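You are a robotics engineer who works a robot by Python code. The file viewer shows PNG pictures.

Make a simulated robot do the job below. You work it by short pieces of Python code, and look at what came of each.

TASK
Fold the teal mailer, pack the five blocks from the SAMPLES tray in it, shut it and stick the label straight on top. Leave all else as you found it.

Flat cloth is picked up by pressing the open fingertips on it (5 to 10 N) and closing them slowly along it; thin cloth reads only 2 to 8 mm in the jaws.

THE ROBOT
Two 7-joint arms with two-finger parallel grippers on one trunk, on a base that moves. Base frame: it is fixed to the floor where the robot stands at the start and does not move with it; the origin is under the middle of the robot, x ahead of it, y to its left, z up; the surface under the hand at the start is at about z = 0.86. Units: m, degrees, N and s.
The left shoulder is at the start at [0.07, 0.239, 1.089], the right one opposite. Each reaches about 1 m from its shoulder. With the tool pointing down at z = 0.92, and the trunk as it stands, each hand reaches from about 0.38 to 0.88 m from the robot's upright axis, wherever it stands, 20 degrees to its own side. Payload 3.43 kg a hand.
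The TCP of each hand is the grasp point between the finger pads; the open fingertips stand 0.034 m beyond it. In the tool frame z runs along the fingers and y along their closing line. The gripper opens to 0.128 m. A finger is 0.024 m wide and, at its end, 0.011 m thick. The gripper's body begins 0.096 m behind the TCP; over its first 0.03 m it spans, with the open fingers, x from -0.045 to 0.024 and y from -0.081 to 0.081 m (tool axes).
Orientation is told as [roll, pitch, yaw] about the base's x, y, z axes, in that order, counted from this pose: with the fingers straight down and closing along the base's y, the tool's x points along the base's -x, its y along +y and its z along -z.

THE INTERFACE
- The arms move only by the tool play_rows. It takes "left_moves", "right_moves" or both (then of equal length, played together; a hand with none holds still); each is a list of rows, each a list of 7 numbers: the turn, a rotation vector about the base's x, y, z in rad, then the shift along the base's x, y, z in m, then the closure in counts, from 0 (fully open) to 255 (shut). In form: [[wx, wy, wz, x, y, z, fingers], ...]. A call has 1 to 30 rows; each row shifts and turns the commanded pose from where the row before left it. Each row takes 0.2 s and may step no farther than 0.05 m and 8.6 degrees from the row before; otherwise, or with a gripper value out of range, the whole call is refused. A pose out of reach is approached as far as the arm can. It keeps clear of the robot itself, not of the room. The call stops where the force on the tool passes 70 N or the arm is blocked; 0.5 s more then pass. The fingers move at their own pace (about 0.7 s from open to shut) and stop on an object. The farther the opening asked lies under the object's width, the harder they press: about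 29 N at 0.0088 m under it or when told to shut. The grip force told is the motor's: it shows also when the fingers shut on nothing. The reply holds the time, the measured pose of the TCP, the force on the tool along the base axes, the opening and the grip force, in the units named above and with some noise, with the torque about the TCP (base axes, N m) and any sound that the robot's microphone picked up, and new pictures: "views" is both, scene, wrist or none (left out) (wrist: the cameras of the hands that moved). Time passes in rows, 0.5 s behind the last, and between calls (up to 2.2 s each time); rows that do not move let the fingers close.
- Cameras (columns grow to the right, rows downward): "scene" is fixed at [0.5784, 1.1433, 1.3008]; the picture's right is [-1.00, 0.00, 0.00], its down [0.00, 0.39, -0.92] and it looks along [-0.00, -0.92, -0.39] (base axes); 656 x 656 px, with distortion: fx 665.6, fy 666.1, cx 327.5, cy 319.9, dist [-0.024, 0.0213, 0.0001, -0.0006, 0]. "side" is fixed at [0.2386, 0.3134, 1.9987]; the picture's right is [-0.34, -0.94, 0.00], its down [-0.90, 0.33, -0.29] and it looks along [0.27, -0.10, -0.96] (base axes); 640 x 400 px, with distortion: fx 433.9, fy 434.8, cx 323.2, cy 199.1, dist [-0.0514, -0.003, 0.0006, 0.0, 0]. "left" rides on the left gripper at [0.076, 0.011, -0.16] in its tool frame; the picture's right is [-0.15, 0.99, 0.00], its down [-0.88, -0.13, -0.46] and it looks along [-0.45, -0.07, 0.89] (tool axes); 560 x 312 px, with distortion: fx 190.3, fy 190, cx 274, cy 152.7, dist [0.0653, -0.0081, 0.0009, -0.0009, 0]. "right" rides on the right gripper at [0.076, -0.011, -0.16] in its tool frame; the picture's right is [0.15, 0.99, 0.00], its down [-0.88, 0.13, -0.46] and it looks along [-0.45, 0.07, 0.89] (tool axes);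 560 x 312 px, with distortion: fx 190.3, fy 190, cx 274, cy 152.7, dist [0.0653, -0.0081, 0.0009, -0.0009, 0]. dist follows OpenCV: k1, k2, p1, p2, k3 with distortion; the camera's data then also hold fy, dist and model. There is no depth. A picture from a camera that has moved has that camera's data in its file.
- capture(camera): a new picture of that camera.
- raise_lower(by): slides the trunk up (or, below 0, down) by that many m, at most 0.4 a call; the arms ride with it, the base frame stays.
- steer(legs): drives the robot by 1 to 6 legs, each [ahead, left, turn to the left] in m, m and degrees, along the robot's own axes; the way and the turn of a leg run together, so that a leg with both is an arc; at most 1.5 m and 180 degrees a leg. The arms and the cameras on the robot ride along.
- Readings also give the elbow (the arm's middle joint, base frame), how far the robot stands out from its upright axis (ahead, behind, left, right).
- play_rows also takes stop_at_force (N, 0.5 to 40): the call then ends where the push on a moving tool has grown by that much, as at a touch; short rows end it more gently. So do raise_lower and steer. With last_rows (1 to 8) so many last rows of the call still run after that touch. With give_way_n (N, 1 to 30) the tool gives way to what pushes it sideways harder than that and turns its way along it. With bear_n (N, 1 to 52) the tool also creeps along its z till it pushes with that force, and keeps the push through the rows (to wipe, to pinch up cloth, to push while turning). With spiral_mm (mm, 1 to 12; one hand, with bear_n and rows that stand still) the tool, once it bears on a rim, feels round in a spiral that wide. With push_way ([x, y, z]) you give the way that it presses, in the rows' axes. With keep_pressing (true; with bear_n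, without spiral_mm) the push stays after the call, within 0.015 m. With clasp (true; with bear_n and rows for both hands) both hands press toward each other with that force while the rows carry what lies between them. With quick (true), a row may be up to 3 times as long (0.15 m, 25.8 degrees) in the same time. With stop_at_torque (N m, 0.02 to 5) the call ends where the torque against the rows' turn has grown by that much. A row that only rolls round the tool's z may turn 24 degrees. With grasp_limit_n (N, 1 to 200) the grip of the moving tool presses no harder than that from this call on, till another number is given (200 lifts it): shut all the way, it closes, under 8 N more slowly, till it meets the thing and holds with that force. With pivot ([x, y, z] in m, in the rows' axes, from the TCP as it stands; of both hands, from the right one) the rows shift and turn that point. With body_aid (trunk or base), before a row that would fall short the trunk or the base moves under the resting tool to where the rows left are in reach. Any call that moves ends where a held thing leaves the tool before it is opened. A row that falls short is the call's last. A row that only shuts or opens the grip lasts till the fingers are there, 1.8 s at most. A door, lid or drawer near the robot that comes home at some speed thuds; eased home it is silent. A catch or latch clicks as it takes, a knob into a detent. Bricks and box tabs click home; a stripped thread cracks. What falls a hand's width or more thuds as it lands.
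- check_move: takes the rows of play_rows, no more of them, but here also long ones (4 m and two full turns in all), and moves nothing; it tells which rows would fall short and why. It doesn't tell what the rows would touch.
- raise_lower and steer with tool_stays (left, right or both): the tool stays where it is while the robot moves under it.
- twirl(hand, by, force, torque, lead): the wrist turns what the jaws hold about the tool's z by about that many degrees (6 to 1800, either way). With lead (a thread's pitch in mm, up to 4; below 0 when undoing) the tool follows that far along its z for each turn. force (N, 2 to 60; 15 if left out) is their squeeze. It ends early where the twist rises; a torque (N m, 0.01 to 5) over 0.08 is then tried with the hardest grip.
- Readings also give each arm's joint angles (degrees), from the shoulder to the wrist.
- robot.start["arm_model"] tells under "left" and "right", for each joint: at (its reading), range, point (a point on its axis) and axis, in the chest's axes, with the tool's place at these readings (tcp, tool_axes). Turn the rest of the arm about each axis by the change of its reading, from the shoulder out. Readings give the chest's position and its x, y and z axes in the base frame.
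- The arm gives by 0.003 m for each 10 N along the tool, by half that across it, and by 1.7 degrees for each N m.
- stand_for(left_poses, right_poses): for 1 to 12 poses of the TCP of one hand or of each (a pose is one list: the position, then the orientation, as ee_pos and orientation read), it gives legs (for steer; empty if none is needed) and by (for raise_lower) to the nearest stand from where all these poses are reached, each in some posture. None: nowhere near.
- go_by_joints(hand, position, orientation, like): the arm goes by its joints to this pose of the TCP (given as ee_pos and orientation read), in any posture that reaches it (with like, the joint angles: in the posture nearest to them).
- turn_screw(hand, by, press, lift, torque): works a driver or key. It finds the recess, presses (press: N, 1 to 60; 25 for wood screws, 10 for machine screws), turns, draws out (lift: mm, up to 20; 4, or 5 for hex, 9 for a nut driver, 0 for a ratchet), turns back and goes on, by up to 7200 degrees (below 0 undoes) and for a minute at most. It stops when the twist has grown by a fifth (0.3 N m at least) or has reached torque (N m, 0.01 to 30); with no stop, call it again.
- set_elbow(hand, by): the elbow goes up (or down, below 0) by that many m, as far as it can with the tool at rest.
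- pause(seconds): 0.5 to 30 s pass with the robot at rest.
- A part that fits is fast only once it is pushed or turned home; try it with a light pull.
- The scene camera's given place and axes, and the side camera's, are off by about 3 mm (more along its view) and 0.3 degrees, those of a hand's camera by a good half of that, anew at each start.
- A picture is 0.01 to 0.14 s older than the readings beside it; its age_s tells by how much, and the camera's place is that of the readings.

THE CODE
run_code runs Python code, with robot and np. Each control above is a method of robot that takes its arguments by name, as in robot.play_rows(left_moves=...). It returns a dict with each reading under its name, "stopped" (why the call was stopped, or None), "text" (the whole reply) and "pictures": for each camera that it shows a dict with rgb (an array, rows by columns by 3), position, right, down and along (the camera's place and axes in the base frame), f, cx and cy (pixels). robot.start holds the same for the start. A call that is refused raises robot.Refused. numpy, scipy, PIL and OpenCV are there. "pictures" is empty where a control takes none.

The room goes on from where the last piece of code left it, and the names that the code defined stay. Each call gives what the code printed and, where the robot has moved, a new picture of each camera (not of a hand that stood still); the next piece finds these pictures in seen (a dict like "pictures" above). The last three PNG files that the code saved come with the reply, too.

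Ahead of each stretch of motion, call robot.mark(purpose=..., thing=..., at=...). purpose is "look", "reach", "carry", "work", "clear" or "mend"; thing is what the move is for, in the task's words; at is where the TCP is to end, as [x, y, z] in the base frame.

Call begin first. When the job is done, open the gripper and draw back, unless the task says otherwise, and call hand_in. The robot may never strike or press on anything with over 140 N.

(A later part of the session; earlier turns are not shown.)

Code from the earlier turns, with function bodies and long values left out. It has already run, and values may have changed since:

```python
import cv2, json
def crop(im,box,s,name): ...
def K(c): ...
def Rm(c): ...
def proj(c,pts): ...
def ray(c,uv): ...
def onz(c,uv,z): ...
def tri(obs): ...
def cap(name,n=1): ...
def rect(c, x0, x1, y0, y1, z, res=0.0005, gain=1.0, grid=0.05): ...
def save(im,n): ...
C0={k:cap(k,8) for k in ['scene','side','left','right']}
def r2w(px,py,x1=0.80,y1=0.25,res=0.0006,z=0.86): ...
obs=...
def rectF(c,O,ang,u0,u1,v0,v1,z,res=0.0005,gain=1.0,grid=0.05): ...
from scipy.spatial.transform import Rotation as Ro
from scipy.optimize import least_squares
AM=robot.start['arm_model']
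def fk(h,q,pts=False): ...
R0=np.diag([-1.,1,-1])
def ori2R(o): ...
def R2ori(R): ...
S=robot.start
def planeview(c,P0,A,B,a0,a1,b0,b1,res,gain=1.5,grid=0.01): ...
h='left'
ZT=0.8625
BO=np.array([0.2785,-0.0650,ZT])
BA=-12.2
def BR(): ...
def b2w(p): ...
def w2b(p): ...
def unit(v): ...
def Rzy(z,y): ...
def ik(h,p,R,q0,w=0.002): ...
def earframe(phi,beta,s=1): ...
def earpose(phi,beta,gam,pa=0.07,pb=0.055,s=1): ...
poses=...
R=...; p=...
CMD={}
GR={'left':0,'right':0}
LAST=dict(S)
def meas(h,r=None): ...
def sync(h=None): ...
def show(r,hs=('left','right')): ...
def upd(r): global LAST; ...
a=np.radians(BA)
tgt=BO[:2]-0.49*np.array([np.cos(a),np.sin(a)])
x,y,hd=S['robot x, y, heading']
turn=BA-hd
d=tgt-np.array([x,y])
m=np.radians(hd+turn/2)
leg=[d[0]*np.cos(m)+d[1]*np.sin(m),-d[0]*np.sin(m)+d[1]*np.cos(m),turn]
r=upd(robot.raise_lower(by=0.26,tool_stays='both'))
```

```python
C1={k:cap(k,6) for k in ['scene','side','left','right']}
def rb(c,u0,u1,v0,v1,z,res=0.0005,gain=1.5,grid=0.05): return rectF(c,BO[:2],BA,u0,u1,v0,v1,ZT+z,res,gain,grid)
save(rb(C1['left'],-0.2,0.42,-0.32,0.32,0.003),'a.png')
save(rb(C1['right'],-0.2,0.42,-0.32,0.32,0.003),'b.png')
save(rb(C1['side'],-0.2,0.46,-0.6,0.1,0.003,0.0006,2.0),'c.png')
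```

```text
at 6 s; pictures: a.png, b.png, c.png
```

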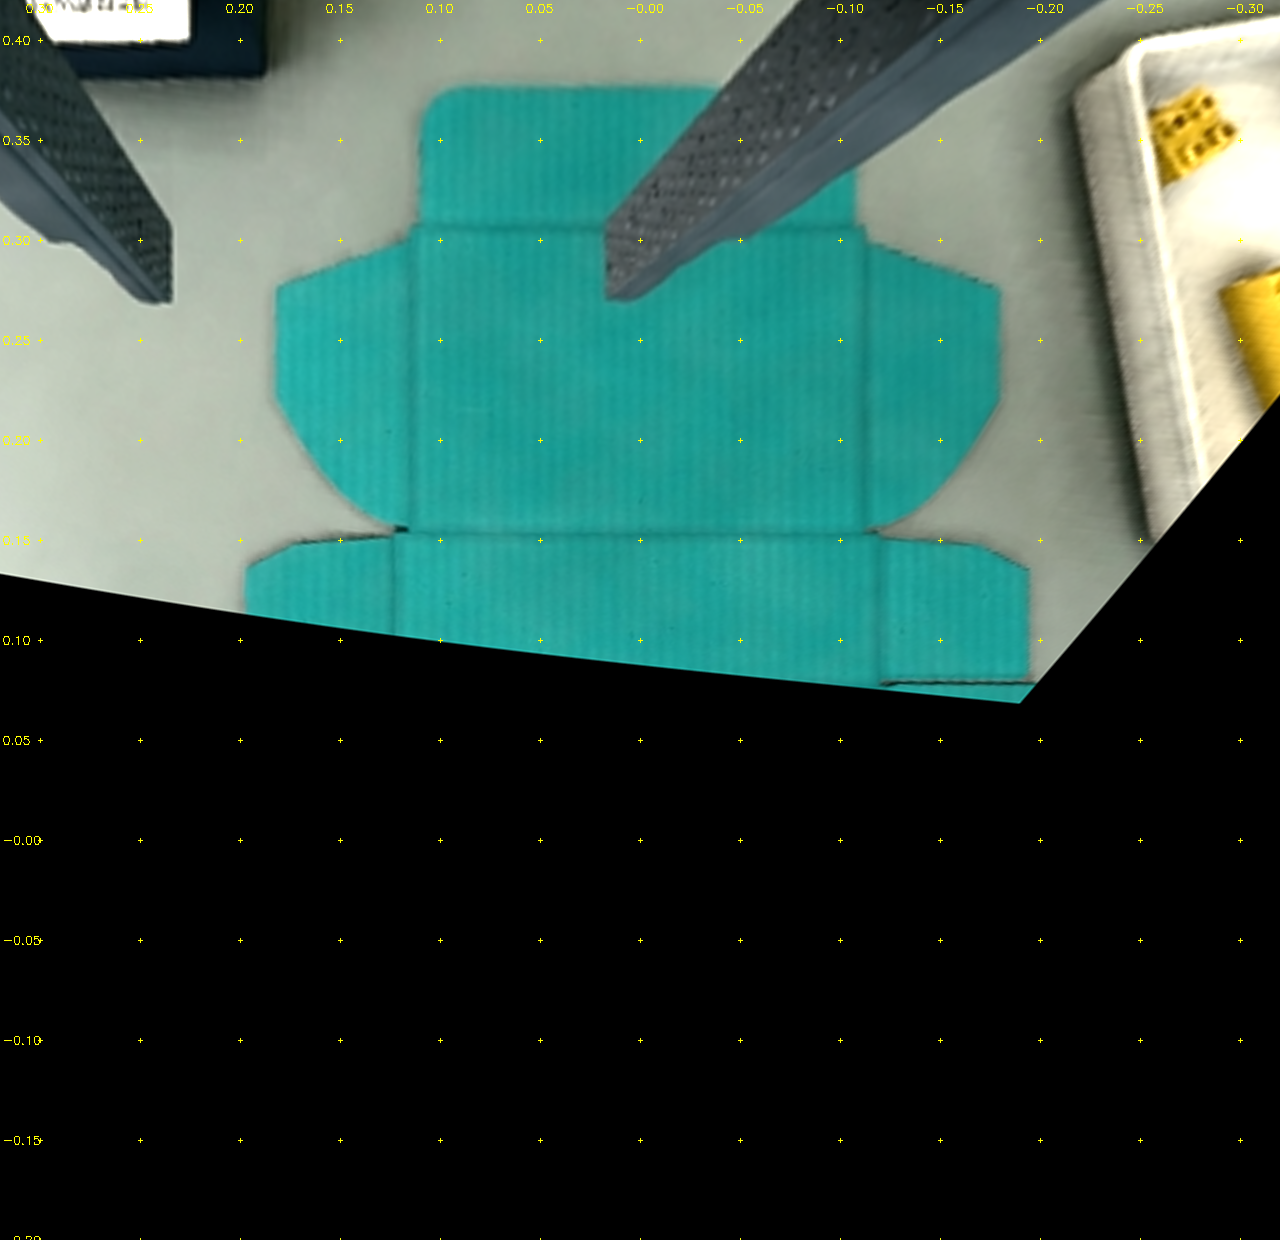

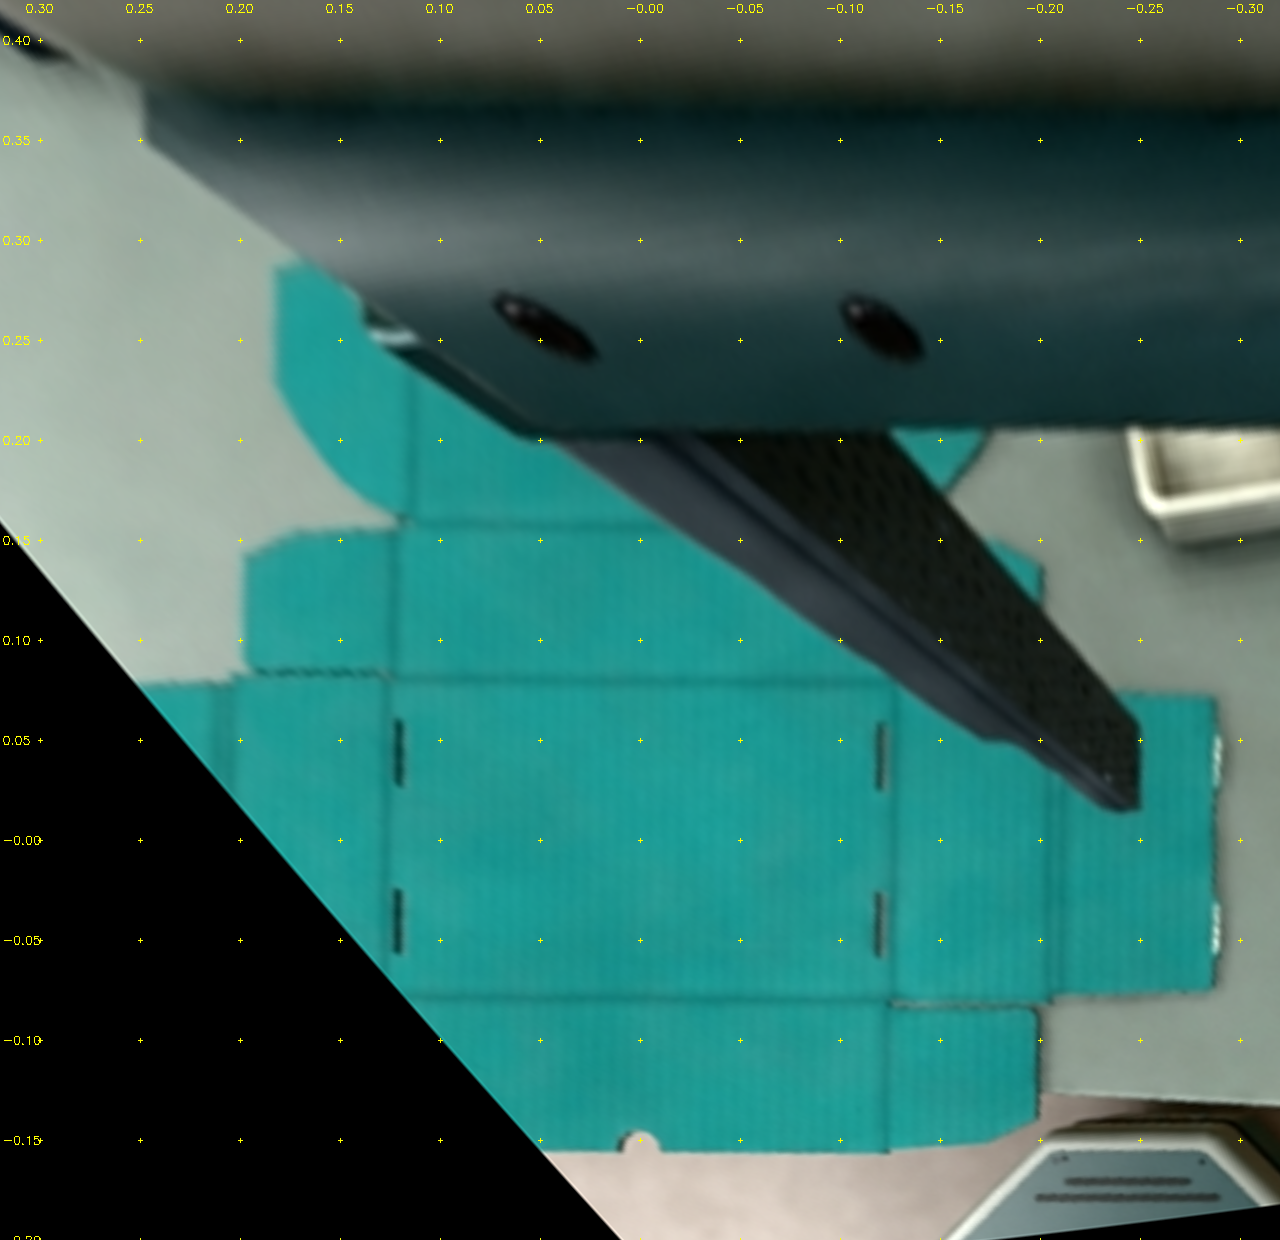

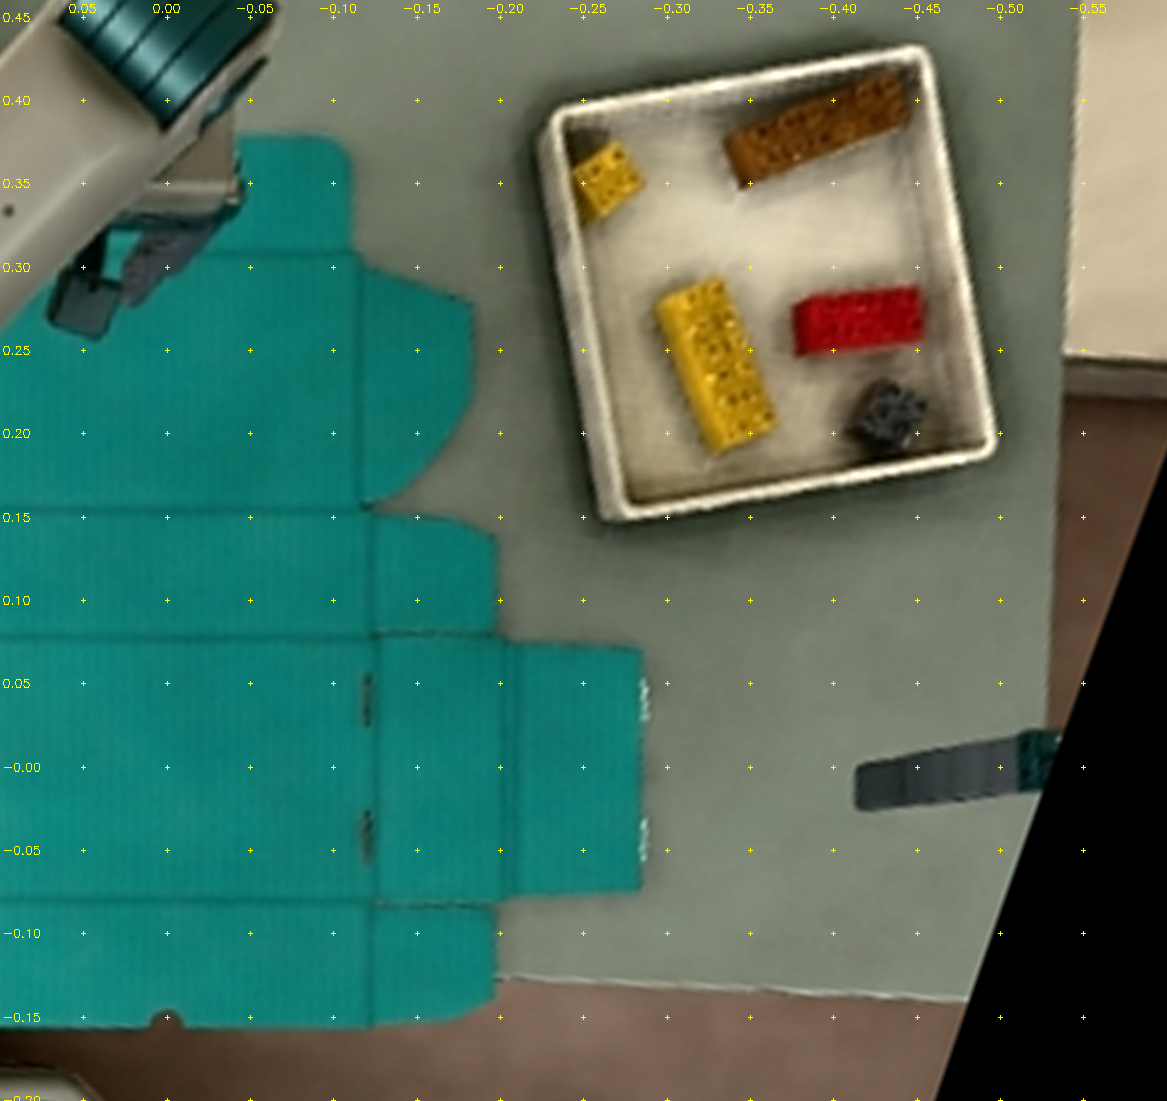

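```python
from scipy.spatial.transform import Slerp
def cnt(op): return float(np.clip(255*(1-op/0.128),0,255))
def opn(c): return 0.128*(1-c/255)
def cur(h):
    p,R=CMD[h]; return w2b(p),BR().T@R,GR[h]
def dense(h,wps,dp=0.04,da=7.0,start=None):
    """wps: (p,R,grip[,nmin]) in box frame -> list of poses"""
    p0,Ra,g0=start or cur(h); out=[]
    for w in wps:
        p1=p0 if w[0] is None else np.asarray(w[0],float); Rb=Ra if w[1] is None else w[1]; g1=g0 if w[2] is None else w[2]
        rv=Ro.from_matrix(Rb@Ra.T).as_rotvec()
        n=int(max(1,np.ceil(np.linalg.norm(p1-p0)/dp-1e-6),np.ceil(np.degrees(np.linalg.norm(rv))/da-1e-6),w[3] if len(w)>3 else 1))
        for i in range(1,n+1):
            s=i/n; out.append((p0+(p1-p0)*s,Ro.from_rotvec(rv*s).as_matrix()@Ra,g0+(g1-g0)*s))
        p0,Ra,g0=p1,Rb,g1
    return out
def smooth(h,wps,dp=0.04,da=7.0,n=None,start=None,it=2):
    """flowing path through the corners (rounded), evenly stepped"""
    st=start or cur(h)
    d=[st]+dense(h,wps,dp/4,da/4,st)
    Pp=np.array([x[0] for x in d]); Q=Ro.from_matrix([x[1] for x in d]).as_quat(); G=np.array([x[2] for x in d],float)
    for i in range(1,len(Q)):
        if Q[i]@Q[i-1]<0: Q[i]*=-1
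    for _ in range(it*3):
        Pp[1:-1]=0.25*Pp[:-2]+0.5*Pp[1:-1]+0.25*Pp[2:]; Q[1:-1]=0.25*Q[:-2]+0.5*Q[1:-1]+0.25*Q[2:]
    Rr=Ro.from_quat(Q)
    c=np.r_[0,np.cumsum(np.maximum(np.maximum(np.linalg.norm(np.diff(Pp,axis=0),axis=1)/dp,np.degrees((Rr[1:]*Rr[:-1].inv()).magnitude())/da),1e-4))]
    N=max(int(np.ceil(c[-1])),n or 1); s=np.linspace(0,c[-1],N+1)[1:]
    sl=Slerp(c,Rr)(np.clip(s,0,c[-1])).as_matrix()
    return [(np.array([np.interp(t,c,Pp[:,k]) for k in range(3)]),sl[i],float(np.interp(t,c,G))) for i,t in enumerate(s)]
def torows(h,ps,start=None):
    p0,Ra,_=start or cur(h); rows=[]
    for p,R,g in ps:
        rows.append([float(x) for x in np.r_[BR()@Ro.from_matrix(R@Ra.T).as_rotvec(),BR()@(p-p0),np.clip(g,0,255)]]); p0,Ra=p,R
    return rows
def pad(a,n): return a+[a[-1]]*(n-len(a))
def play(L=None,R=None,quiet=False,**kw):
    d={h:v for h,v in (('left',L),('right',R)) if v}
    n=max(len(v) for v in d.values()); d={h:pad(v,n) for h,v in d.items()}
    k=int(np.ceil(n/30)); sz=int(np.ceil(n/k))
    for i in range(0,n,sz):
        args={h+'_moves':torows(h,v[i:i+sz]) for h,v in d.items()}
        r=upd(robot.play_rows(**args,**kw))
        for h,v in d.items():
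            e=v[i:i+sz][-1]; CMD[h]=(b2w(e[0]),BR()@e[1]); GR[h]=e[2]
        if not quiet or r['stopped']: show(r,list(d))
        if r['stopped'] or 'bear_n' in kw or 'give_way_n' in kw:
            for h in d: sync(h)
        if r['stopped']: break
    return r
def check(L=None,R=None):
    d={h:v for h,v in (('left',L),('right',R)) if v}
    n=max(len(v) for v in d.values()); d={h:pad(v,n) for h,v in d.items()}
    if n>30:
        idx=np.unique(np.round(np.linspace(0,n-1,30)).astype(int)); d={h:[v[i] for i in idx] for h,v in d.items()}
    print('check(%d):'%n,robot.check_move(**{h+'_moves':torows(h,v) for h,v in d.items()})['text'])
def hboxes(h,g):
    o=opn(g)/2; cy=0.011 if h=='left' else -0.011
    return {'tip+':(-.012,.012,o,o+.011,-.01,.034),'tip-':(-.012,.012,-o-.011,-o,-.01,.034),
     'fin+':(-.013,.013,o,o+.018,-.096,-.01),'fin-':(-.013,.013,-o-.018,-o,-.096,-.01),
     'body':(-.045,.024,-.081,.081,-.15,-.096),'wrist':(-.036,.036,-.036,.036,-.275,-.15),'cam':(.024,.097,cy-.018,cy+.018,-.185,-.152)}
def boxpts(b,st=0.006):
    ax=[np.linspace(b[2*i],b[2*i+1],max(2,int((b[2*i+1]-b[2*i])/st)+1)) for i in range(3)]
    G=np.stack(np.meshgrid(*ax,indexing='ij'),-1); m=np.zeros(G.shape[:3],bool); m[[0,-1]]=1; m[:,[0,-1]]=1; m[:,:,[0,-1]]=1
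    return G[m]
def hpts(h,pose,parts=None,st=0.008):
    p,R,g=pose; return np.vstack([boxpts(b,st) for k,b in hboxes(h,g).items() if parts is None or k in parts])@R.T+p
def hdist(h,pose,pts,parts=None):
    p,R,g=pose; q=(pts-p)@R; best=(9,None)
    for k,b in hboxes(h,g).items():
        if parts is not None and k not in parts: continue
        b=np.array(b); d=np.maximum(b[::2]-q,q-b[1::2]); s=np.linalg.norm(np.maximum(d,0),axis=1)+np.minimum(d.max(1),0)
        if s.min()<best[0]: best=(round(float(s.min()),4),k)
    return best
def clear(L=None,R=None):
    L=L or [cur('left')]; R=R or [cur('right')]; n=max(len(L),len(R)); L=pad(L,n); R=pad(R,n)
    ds=[hdist('left',a,hpts('right',b,st=0.012)) for a,b in zip(L,R)]; i=int(np.argmin([d[0] for d in ds]))
    lo={h:round(min(hpts(h,a,['body','wrist','cam'],0.05)[:,2].min() for a in v),3) for h,v in (('left',L),('right',R))}
    print('hand-hand',ds[i],'row',i,'lowest body',lo)
DOWN=Rzy([0,0,-1],[0,1,0])
def tiltF(d): d=np.radians(d); return Rzy([np.sin(d),0,-np.cos(d)],[0,1,0])
def tip2(pt,R,off=(0,0,0.034)): return np.asarray(pt,float)-R@np.asarray(off,float)
# approach
R45=tiltF(45); OFFP=(-0.012,0,0.034)
Lw=[([-0.08,0.11,0.10],tiltF(30),200),(tip2([-0.178,0.095,0.02],R45,OFFP),R45,255)]
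Rw=[([0.005,-0.08,0.10],DOWN,0),([0.01,-0.04,0.05],DOWN,0)]
L=smooth('left',Lw); Rr_=smooth('right',Rw,n=len(L))
clear(L,Rr_); check(L,Rr_)
```

```text
hand-hand (0.1013, 'body') row 7 lowest body {'left': np.float64(0.074), 'right': np.float64(0.146)}
check(12): left hand would fall short: row 9, 10, 11, 12 (row 9: joint 4, 6 at its end (1 is at the shoulder); short by 0.011 m and 1.0 degrees; another posture of the arm reaches the last pose; with body_aid the robot looks for a place from which the rows are in reach)
at 6 s; pictures: scene, side
```

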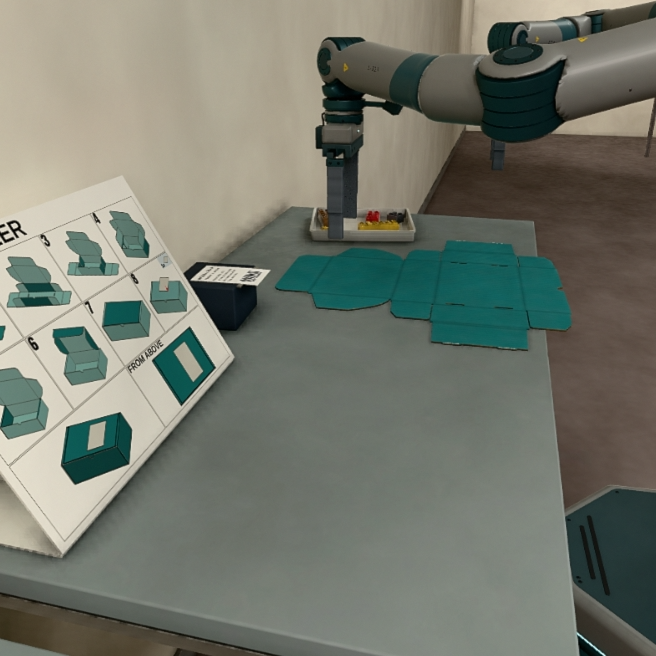

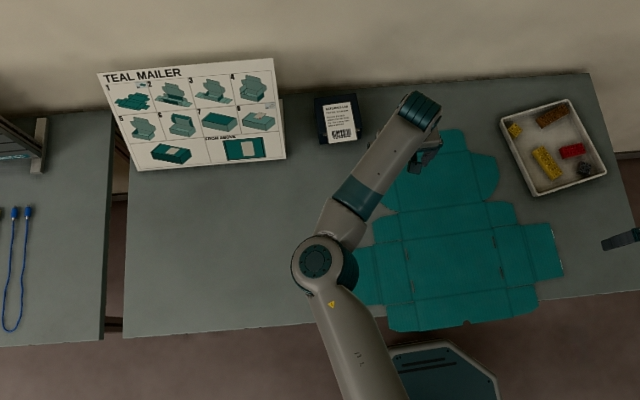

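```python
def lean(R,d): return R@Ro.from_euler('x',d,degrees=True).as_matrix()
for d in (20,30,40):
    Rp=lean(R45,d); print(d,Rp[:,2].round(2),Rp[:,0].round(2))
    Lw=[([-0.08,0.11,0.10],lean(tiltF(30),d),200),(tip2([-0.178,0.085,0.02],Rp,OFFP),Rp,255),(tip2([-0.172,0.085,-0.018],Rp,OFFP),Rp,255),(tip2([-0.14,0.085,-0.018],Rp,OFFP),Rp,255)]
    for th in (30,60,90,120):
        Lw.append((tip2([-0.078-0.06*np.cos(np.radians(th)),0.085,0.06*np.sin(np.radians(th))],Rp,OFFP),Rp,255))
    L=dense('left',Lw); Rr_=smooth('right',Rw,n=12)
    clear(L,Rr_); check(L,Rr_)
```

```text
20 [ 0.66 -0.34 -0.66] [-0.71  0.   -0.71]
hand-hand (0.058, 'tip-') row 19 lowest body {'left': np.float64(0.022), 'right': np.float64(0.146)}
check(20): left hand would fall short: row 9, 10, 11, 12, 13 (row 9: joint 4 at its end (1 is at the shoulder); short by 0.007 m and 1.0 degrees; another posture of the arm reaches the last pose; with body_aid the robot looks for a place from which the rows are in reach)
30 [ 0.61 -0.5  -0.61] [-0.71  0.   -0.71]
hand-hand (0.0594, 'tip-') row 19 lowest body {'left': np.float64(0.008), 'right': np.float64(0.146)}
check(20): left hand would fall short: row 10, 11, 12, 13 (row 10: joint 4 at its end (1 is at the shoulder); short by 0.018 m and 2.0 degrees; another posture of the arm reaches the last pose; with body_aid the robot looks for a place from which the rows are in reach)
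40 [ 0.54 -0.64 -0.54] [-0.71  0.   -0.71]
hand-hand (0.0609, 'tip-') row 19 lowest body {'left': np.float64(-0.01), 'right': np.float64(0.146)}
check(20): every row is in reach
at 6 s; pictures: scene, side
```

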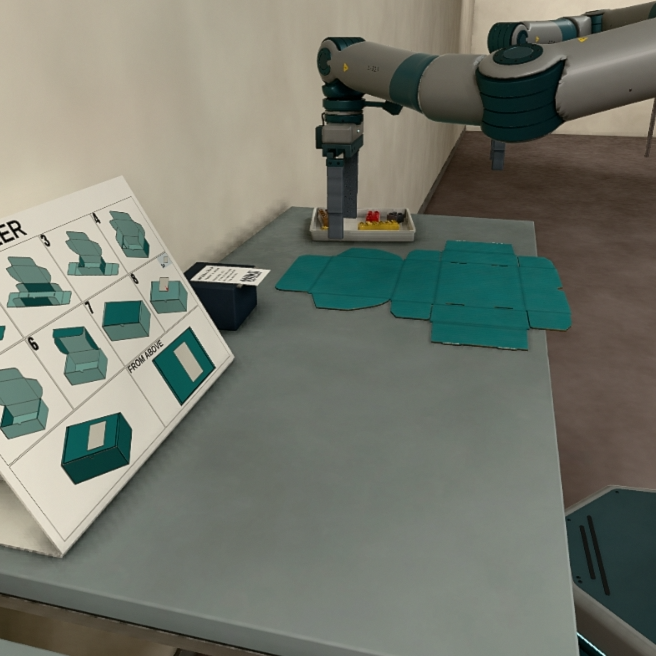

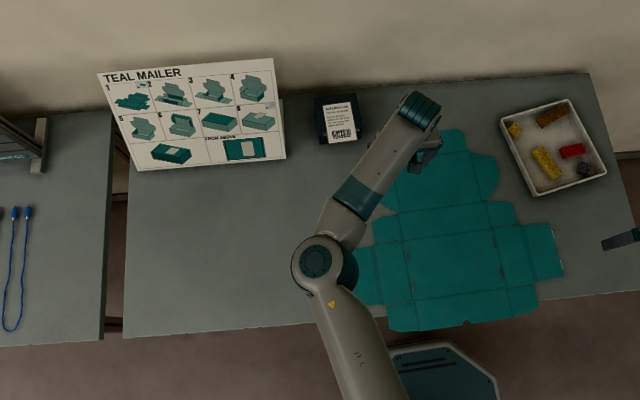

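```python
Rp=lean(R45,40); OFFC=(-0.012,0.011,0.034)
Lw=[([-0.08,0.12,0.10],lean(tiltF(30),40),200),(tip2([-0.18,0.08,0.03],Rp,OFFC),Rp,255)]
L=smooth('left',Lw); Rr_=smooth('right',Rw,n=len(L))
check(L,Rr_)
robot.mark(purpose='reach',thing='teal mailer',at=b2w([0.01,-0.04,0.037]).tolist())
r=play(L,Rr_)
if not r['stopped']:
    r=play(R=dense('right',[([0.01,-0.04,0.03],None,0,5)]),stop_at_force=6)
```

```text
check(12): every row is in reach
t 10.4 stopped: None
  left p [-0.2138  0.0948  0.0473] z [ 0.541 -0.645 -0.539] y [ 0.453  0.764 -0.459] dmm [-1.9  1.3  2.4] F [ 0.  -0.2 -0.2] M [ 0.03 -0.03  0.01] op 0.0001 gf 22.7 q [-11  51 -59 142 -14 -39  67]
  right p [ 0.0101 -0.037   0.0517] z [ 0.003  0.    -1.   ] y [-0.003  1.     0.   ] dmm [0.1 3.  1.7] F [-1.2 -0.4  0.1] M [-0.    0.01  0.  ] op 0.1281 gf 0.1 q [  66   23  -91  107 -114   87  -95]
   ["left joints allow a turn about the tool's z of: [300.0, -200.0]", "right joints allow a turn about the tool's z of: [280.0, -80.0]"]
t 12.5 stopped: stopped in row 5 (right hand): the force on the tool changed by as much as was asked; the commanded pose now lies on the row's line, as far along as the tool got
  right p [ 0.0097 -0.0371  0.0348] z [ 0.002  0.002 -1.   ] y [-0.005  1.     0.002] dmm [-0.3  2.9  4.8] F [ 0.1  0.2 -0.2] M [ 0.01 -0.01  0.  ] op 0.1281 gf 0.0 q [  65   23  -92  106 -116   86  -96]
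   ["right joints allow a turn about the tool's z of: [290.0, -80.0]", "stopped in row 5 (right hand): the force on the tool changed by as much as was asked; the commanded pose now lies on the row's line, as far along as the tool got"]
at 12 s; pictures: scene, right, left, side
```

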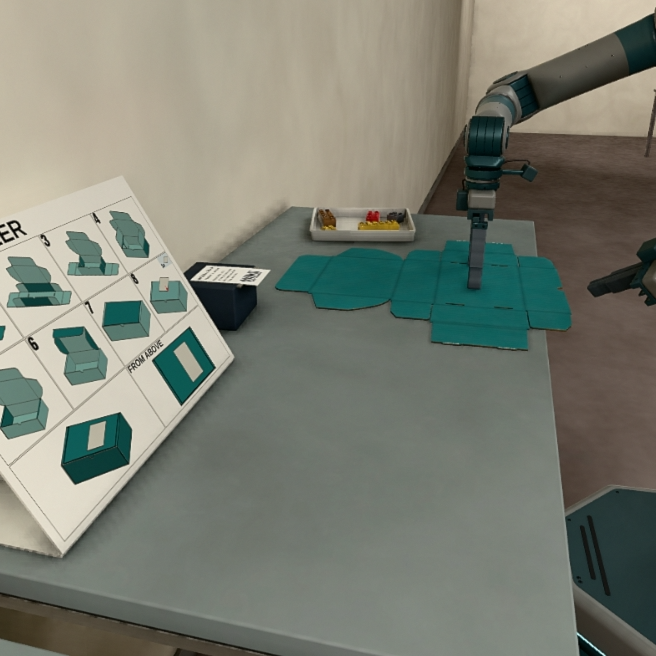

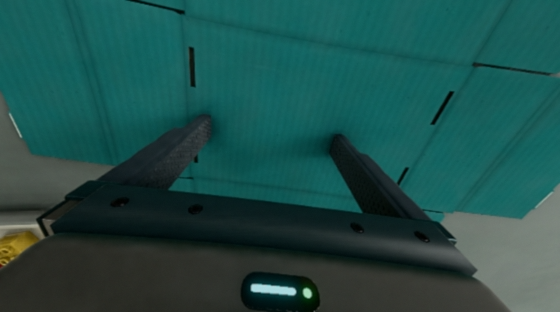

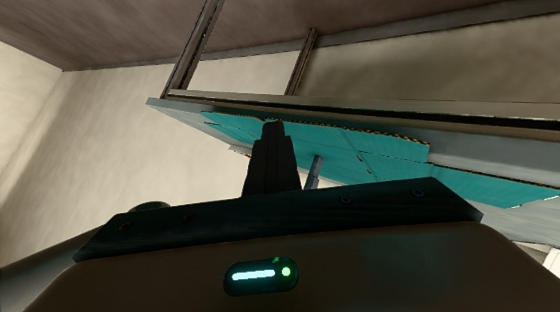

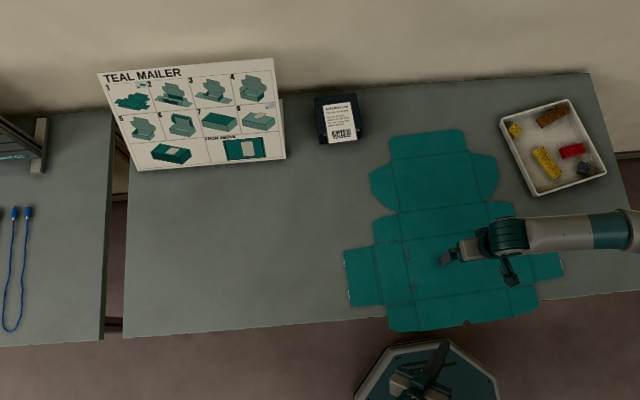

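```python
ZT=0.860; BO[2]=ZT
robot.mark(purpose='work',thing='teal mailer',at=b2w([0.01,-0.037,0.037]).tolist())
r=play(R=[cur('right')]*3,bear_n=15,keep_pressing=True)
sync('left'); show(LAST,['left'])
def tipP(h,off): p,R,_=cur(h); return p+R@np.array(off)
print(tipP('left',OFFC))
Lw=[(tip2([-0.172,0.08,-0.008],Rp,OFFC),Rp,255),(tip2([-0.160,0.08,-0.018],Rp,OFFC),Rp,255),(tip2([-0.138,0.08,-0.022],Rp,OFFC),Rp,255)]
for th in (0,15,30,45):
    Lw.append((tip2([-0.078-0.06*np.cos(np.radians(th)),0.08,0.06*np.sin(np.radians(th))],Rp,OFFC),Rp,255))
L=dense('left',Lw,dp=0.015); clear(L); check(L)
print([round(hpts('left',a)[hpts('left',a)[:,2]<0.002][:,0].max(initial=-1),3) for a in L])
```

```text
t 13.4 stopped: None
  right p [ 0.0096 -0.0371  0.0372] z [ 0.002  0.002 -1.   ] y [-0.002  1.     0.002] dmm [-0.1 -0.  -0.1] F [-3.  -2.5 17.5] M [-0.06  0.07  0.14] op 0.1279 gf 0.1 q [  65   23  -92  106 -116   85  -96]
   ["right joints allow a turn about the tool's z of: [290.0, -80.0]"]
t 13.4 stopped: None
  left p [-0.2132  0.0936  0.0507] z [ 0.541 -0.646 -0.538] y [ 0.457  0.763 -0.457] dmm [0. 0. 0.] F [ 0.5 -0.3 -0.2] M [-0.03 -0.01 -0.02] op 0.0001 gf 22.5 q [-10  51 -59 142 -14 -39  67]
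   ["right joints allow a turn about the tool's z of: [290.0, -80.0]"]
[-0.18128494  0.08001557  0.03587426]
hand-hand (0.1221, 'tip+') row 14 lowest body {'left': np.float64(-0.009), 'right': np.float64(0.133)}
check(15): every row is in reach
[np.float64(-1.0), np.float64(-0.181), np.float64(-0.172), np.float64(-0.166), np.float64(-0.16), np.float64(-0.149), np.float64(-0.138), np.float64(-0.138), np.float64(-0.138), np.float64(-0.148), np.float64(-0.153), np.float64(-1.0), np.float64(-1.0), np.float64(-1.0), np.float64(-1.0)]
at 13 s; pictures: scene, side
```

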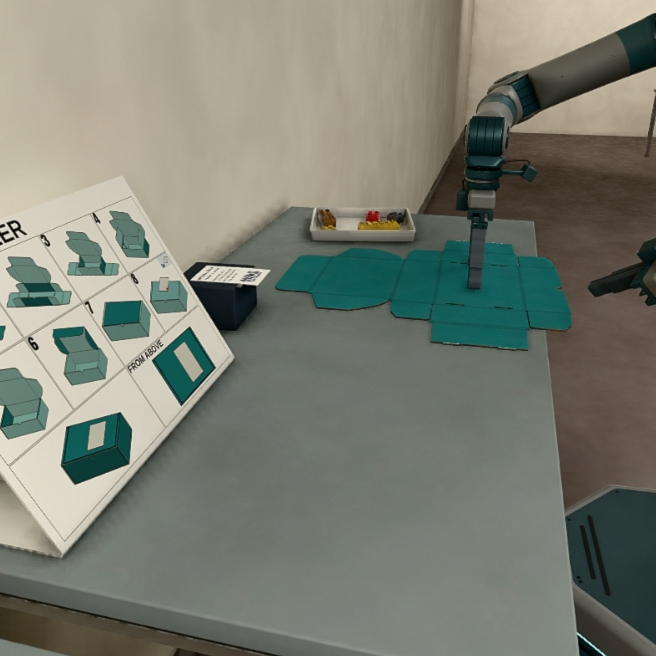

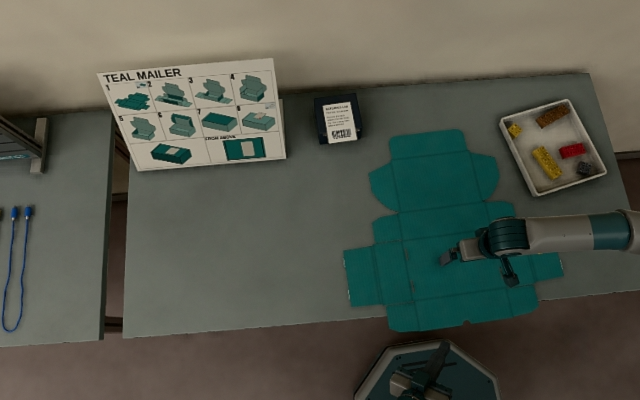

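```python
def fw(th,rad=0.06,v=0.08): 
    t=np.radians(th); return np.array([-0.078-rad*np.cos(t)-0.0015*np.sin(t),v,0.0015+rad*np.sin(t)-0.0015*np.cos(t)])
Lw=[(tip2([-0.172,0.08,-0.008],Rp,OFFC),Rp,255),(tip2([-0.160,0.08,-0.018],Rp,OFFC),Rp,255),(tip2([-0.138,0.08,-0.022],Rp,OFFC),Rp,255)]
for th in (0,15,30,45,60,75,90): Lw.append((tip2(fw(th),Rp,OFFC),Rp,255))
L=dense('left',Lw,dp=0.017)
robot.mark(purpose='work',thing='teal mailer front wall',at=b2w(L[-1][0]).tolist())
r=play(L+[L[-1]]*2); show(r,['right'])
```

```text
t 16.8 stopped: None
  left p [-0.1145  0.0921  0.0774] z [ 0.535 -0.646 -0.545] y [ 0.455  0.764 -0.458] dmm [-3.1 -1.4  1. ] F [-4.2 -0.8 -0.9] M [-0.02  0.11 -0.12] op 0.0001 gf 22.2 q [  8  51 -60 139   5 -43  64]
   ["left joints allow a turn about the tool's z of: [310.0, -190.0]"]
t 16.8 stopped: None
  right p [ 0.0105 -0.0374  0.0364] z [ 0.005 -0.    -1.   ] y [0.01 1.   0.  ] dmm [ 1.  -0.3 -0.8] F [ 1.7  1.1 14.3] M [-0.09  0.02 -0.18] op 0.1279 gf 0.1 q [  65   23  -92  106 -116   86  -95]
   ["left joints allow a turn about the tool's z of: [310.0, -190.0]"]
at 17 s; pictures: scene, left, side
```

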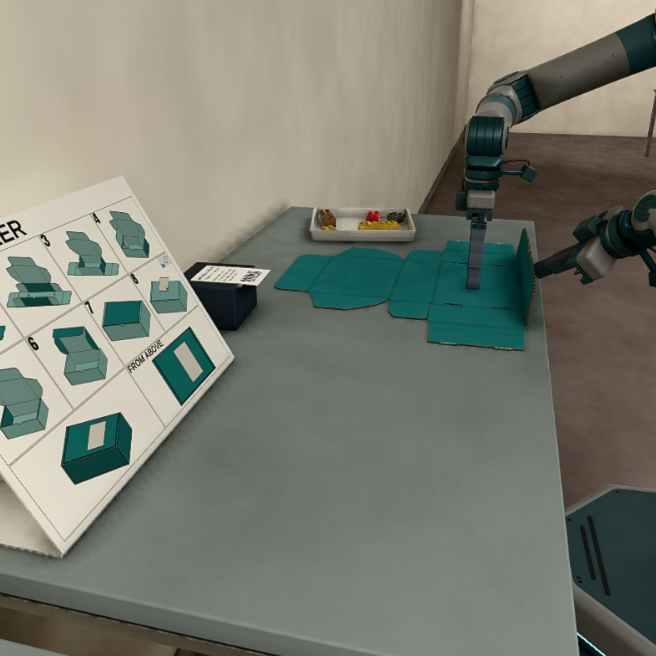

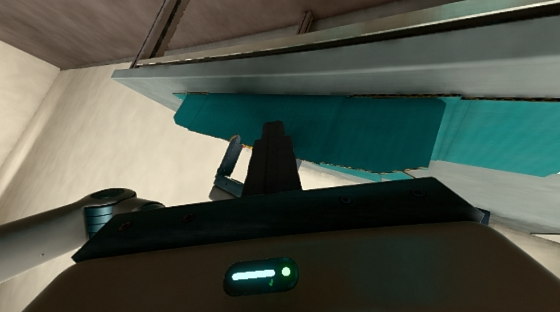

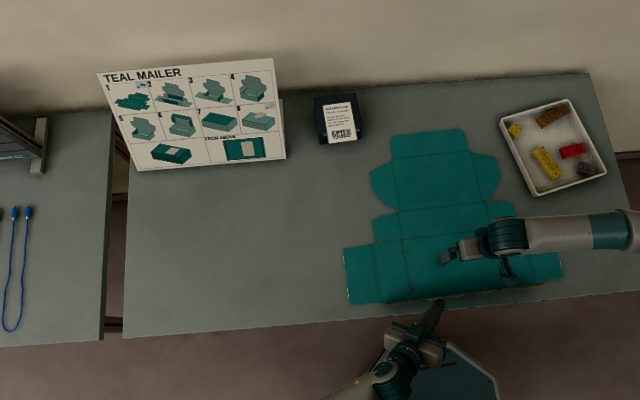

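```python
# scene camera correction from the flat blank seen at the start
P3=[];U2=[]
for n,o in obs.items():
    P3.append(onz(C0['side'],proj(C0['side'],r2w(*o['side'])),0.863)[0]); U2.append(proj(C0['scene'],r2w(*o['scene']))[0])
P3=np.array(P3);U2=np.array(U2)
def adj(c,x):
    c=dict(c); Rr=Ro.from_rotvec(x[:3]).as_matrix()
    for k in ('right','down','along'): c[k]=Rr@c[k]
    c['position']=c['position']+x[3:6]; return c
s=least_squares(lambda x:np.r_[((proj(adj(C0['scene'],x),P3)-U2)/0.6).ravel(),x[:3]/0.005,x[3:]/0.003],np.zeros(6))
XS=s.x; print(np.degrees(XS[:3]),XS[3:],(proj(adj(C0['scene'],XS),P3)-U2).round(1).ravel())
def cap2(n,k=4):
    c=cap(n,k); return adj(c,XS) if n=='scene' else c
HU,HV,EV,H=0.078,0.125,0.122,0.0775
def panels(A):
    """A: fold angles; returns name->(N,3) in blank frame (z from the table)"""
    g=lambda k:np.radians(A.get(k,0)); out={}
    def T(ax,pt,a):
        R=Ro.from_rotvec(np.array(ax,float)*a).as_matrix(); pt=np.array([pt[0],pt[1],0.0015]); M=np.eye(4); M[:3,:3]=R; M[:3,3]=pt-R@pt; return M
    def put(n,M,poly): out[n]=(np.array([[u,v,0.003,1] for u,v in poly])@M.T)[:,:3]
    put('base',np.eye(4),[(-HU,-HV),(HU,-HV),(HU,HV),(-HU,HV)])
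    for nm,d in (('F',-1),('B',1)):
        M=T([0,-d,0],(d*HU,0),g(nm)); put(nm,M,[(d*HU,-EV),(d*(HU+H),-EV),(d*(HU+H),EV),(d*HU,EV)])
        for sn,s in (('L',1),('R',-1)):
            put(nm+sn,M@T([s,0,0],(0,s*EV),g(nm+sn)),[(d*.081,s*EV),(d*.0825,s*.197),(d*.138,s*.197),(d*.150,s*.172),(d*.1535,s*EV)])
        if d==1:
            M2=M@T([0,-1,0],(HU+H,0),g('lid')); put('lid',M2,[(HU+H,-.114),(.3075,-.114),(.3075,.114),(HU+H,.114)])
            put('tuck',M2@T([0,-1,0],(.3075,0),g('tuck')),[(.3075,-.109),(.362,-.109),(.378,-.093),(.378,.093),(.362,.109),(.3075,.109)])
            for sn,s in (('L',1),('R',-1)):
                put('W'+sn,M2@T([s,0,0],(0,s*.114),g('W'+sn)),[(u,s*v) for u,v in [(.159,.114),(.161,.126),(.173,.147),(.195,.166),(.224,.183),(.277,.183),(.301,.114)]])
    for sn,s in (('L',1),('R',-1)):
        M=T([s,0,0],(0,s*HV),g('S'+sn)); put('S'+sn,M,[(-.0795,s*HV),(.0795,s*HV),(.0795,s*.2025),(-.0795,s*.2025)])
        M=M@T([s,0,0],(0,s*.2025),g('I'+sn)/2)@T([s,0,0],(0,s*.2095),g('I'+sn)/2)
        put('I'+sn,M,[(-.076,s*.2095),(.076,s*.2095),(.073,s*.284),(-.073,s*.284)])
    return out
BP=np.zeros(3)  # du,dv,yaw of blank in the box frame
def bl2b(p,bp=None):
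    bp=BP if bp is None else bp
    return np.asarray(p,float)@Ro.from_euler('z',bp[2],degrees=True).as_matrix().T+np.array([bp[0],bp[1],0])
def overlay(c,A,box,s,bp=None,gain=1.5,only=None,draw=True):
    x0,y0,x1,y1=box
    im=np.clip(cv2.resize(c.get('fl',c['rgb']).astype(np.float32)[y0:y1,x0:x1],None,fx=s,fy=s,interpolation=cv2.INTER_CUBIC)*gain,0,255).astype(np.uint8)
    if draw:
      for n,poly in panels(A).items():
        if only and n not in only: continue
        q=np.vstack([np.linspace(poly[i],poly[(i+1)%len(poly)],8) for i in range(len(poly))])
        uv=proj(c,b2w(bl2b(q,bp))); uv=(uv-[x0,y0]+0.5)*s-0.5
        for a,b in zip(uv[:-1],uv[1:]):
            if abs(a).max()<5000 and abs(b).max()<5000: cv2.line(im,tuple(np.round(a).astype(int)),tuple(np.round(b).astype(int)),(255,80,80),1)
    return im
C={k:cap2(k) for k in ['scene','side','right']}
save(rb(C['side'],-0.2,0.42,-0.32,0.32,0.003,gain=2),'a.png')
save(overlay(C['scene'],{'F':85},(260,190,600,370),4),'b.png')
save(rb(C['right'],-0.2,0.2,-0.32,0.32,0.003,gain=2),'c.png')
```

```text
[ 0.26385419  0.05301164 -0.25575968] [-0.00149748 -0.00210142 -0.00078052] [-0.4  0.6 -0.2  0.2 -0.3 -0.3 -0.2 -0.3  0.6 -0.3  0.7  0.2]
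at 17 s; pictures: a.png, b.png, c.png
```

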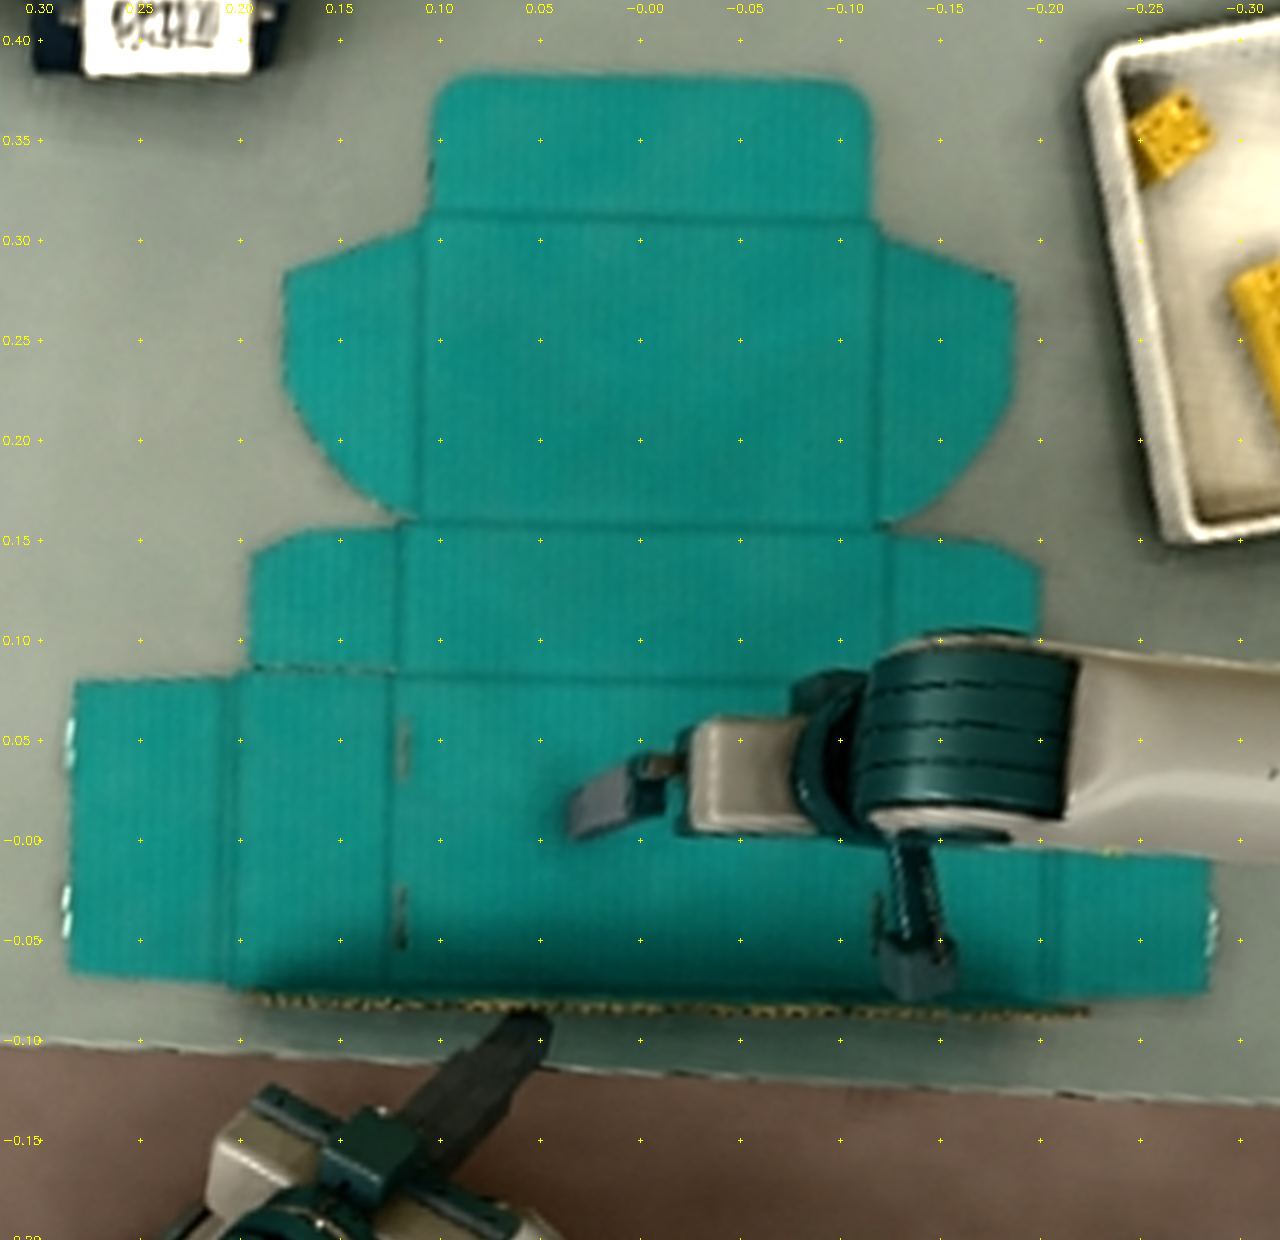

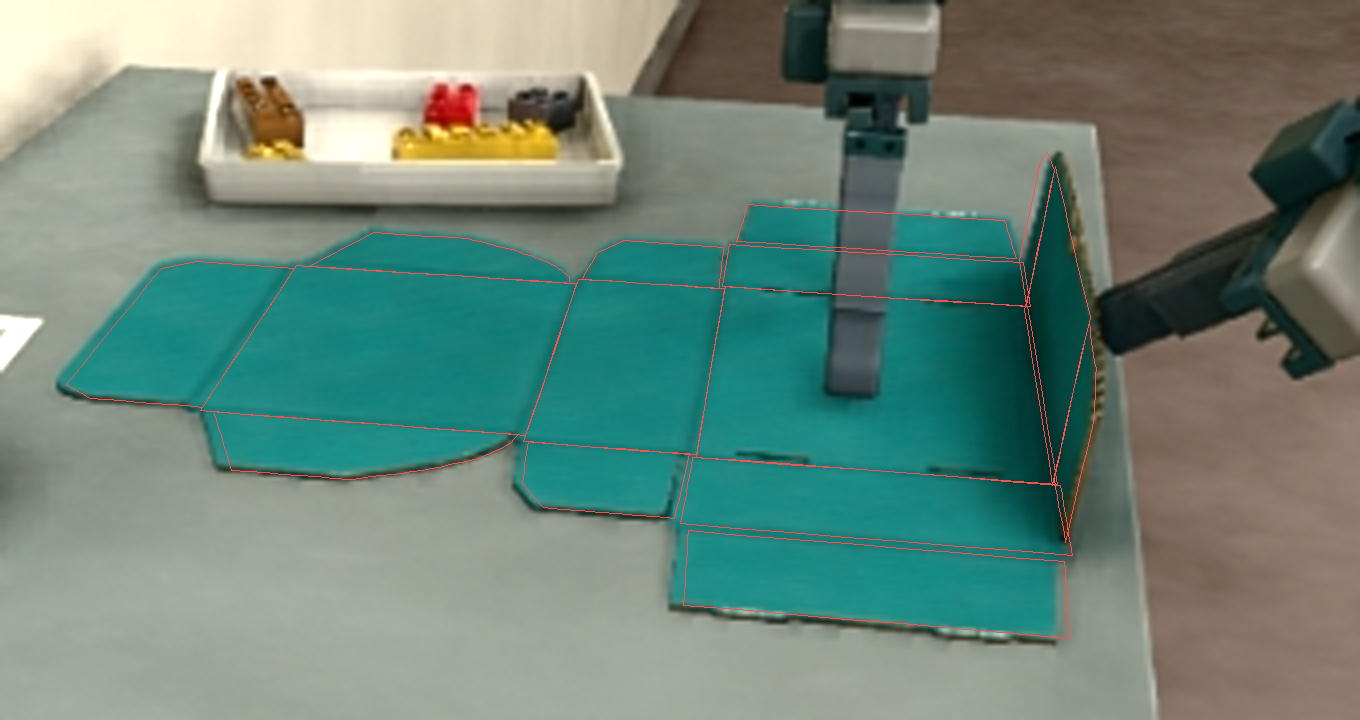

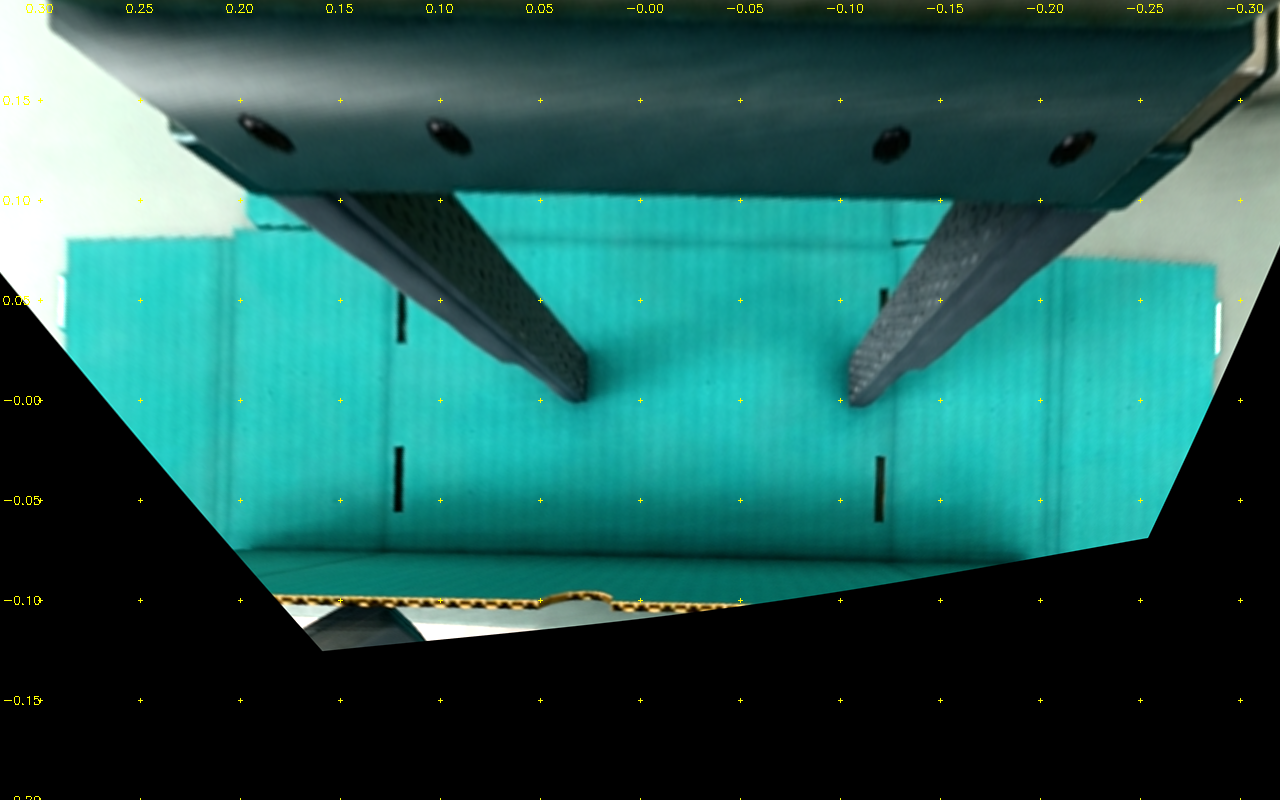

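```python
BP[:]=[0.0015,0,-1.0]
L=dense('left',[(tip2(bl2b(fw(th)),Rp,OFFC),Rp,255) for th in (100,110,120,125)],dp=0.017)
clear(L)
robot.mark(purpose='work',thing='teal mailer front wall',at=b2w(L[-1][0]).tolist())
r=play(L+[L[-1]]*2); show(r,['right'])
Ca={k:cap2(k,2) for k in ['scene','right']}
L=dense('left',[(tip2(bl2b(fw(th)),Rp,OFFC),Rp,255) for th in (110,95)]+[(tip2(bl2b([-0.105,0.10,0.055]),Rp,OFFC),Rp,255),(tip2(bl2b([-0.135,0.17,0.05]),Rp,OFFC),Rp,255)],dp=0.025)
robot.mark(purpose='reach',thing='teal mailer front left ear',at=b2w(L[-1][0]).tolist())
r=play(L)
C={k:cap2(k,3) for k in ['scene','right']}
save(overlay(Ca['scene'],{'F':120},(400,200,600,370),5),'a.png')
save(overlay(C['scene'],{'F':85},(400,200,600,370),5),'b.png')
```

```text
hand-hand (0.0513, 'tip-') row 3 lowest body {'left': np.float64(0.065), 'right': np.float64(0.133)}
t 18.0 stopped: None
  left p [-0.0757  0.0917  0.0674] z [ 0.535 -0.652 -0.538] y [ 0.461  0.758 -0.461] dmm [-1.9 -2.5  1. ] F [-3.  -2.9  2.6] M [-0.1  -0.01 -0.19] op 0.0001 gf 22.3 q [ 14  50 -61 134   9 -40  64]
   ["left joints allow a turn about the tool's z of: [310.0, -190.0]"]
t 18.0 stopped: None
  right p [ 0.0105 -0.0374  0.0364] z [ 0.005 -0.    -1.   ] y [0.01 1.   0.  ] dmm [ 1.  -0.3 -0.8] F [ 0.9  0.6 14.2] M [-0.07  0.07 -0.21] op 0.1279 gf 0.0 q [  65   23  -92  105 -116   86  -95]
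   ["left joints allow a turn about the tool's z of: [310.0, -190.0]"]
t 20.2 stopped: None
  left p [-0.1621  0.1857  0.0627] z [ 0.541 -0.643 -0.542] y [ 0.453  0.766 -0.456] dmm [ 0.3 -0.  -2.2] F [-0.2 -0.1 -0.2] M [-0.01 -0.01  0.03] op 0.0001 gf 22.6 q [ -8  66 -52 139  -7 -26  74]
   ["left joints allow a turn about the tool's z of: [300.0, -200.0]"]
at 20 s; pictures: scene, left, side, a.png, b.png
```

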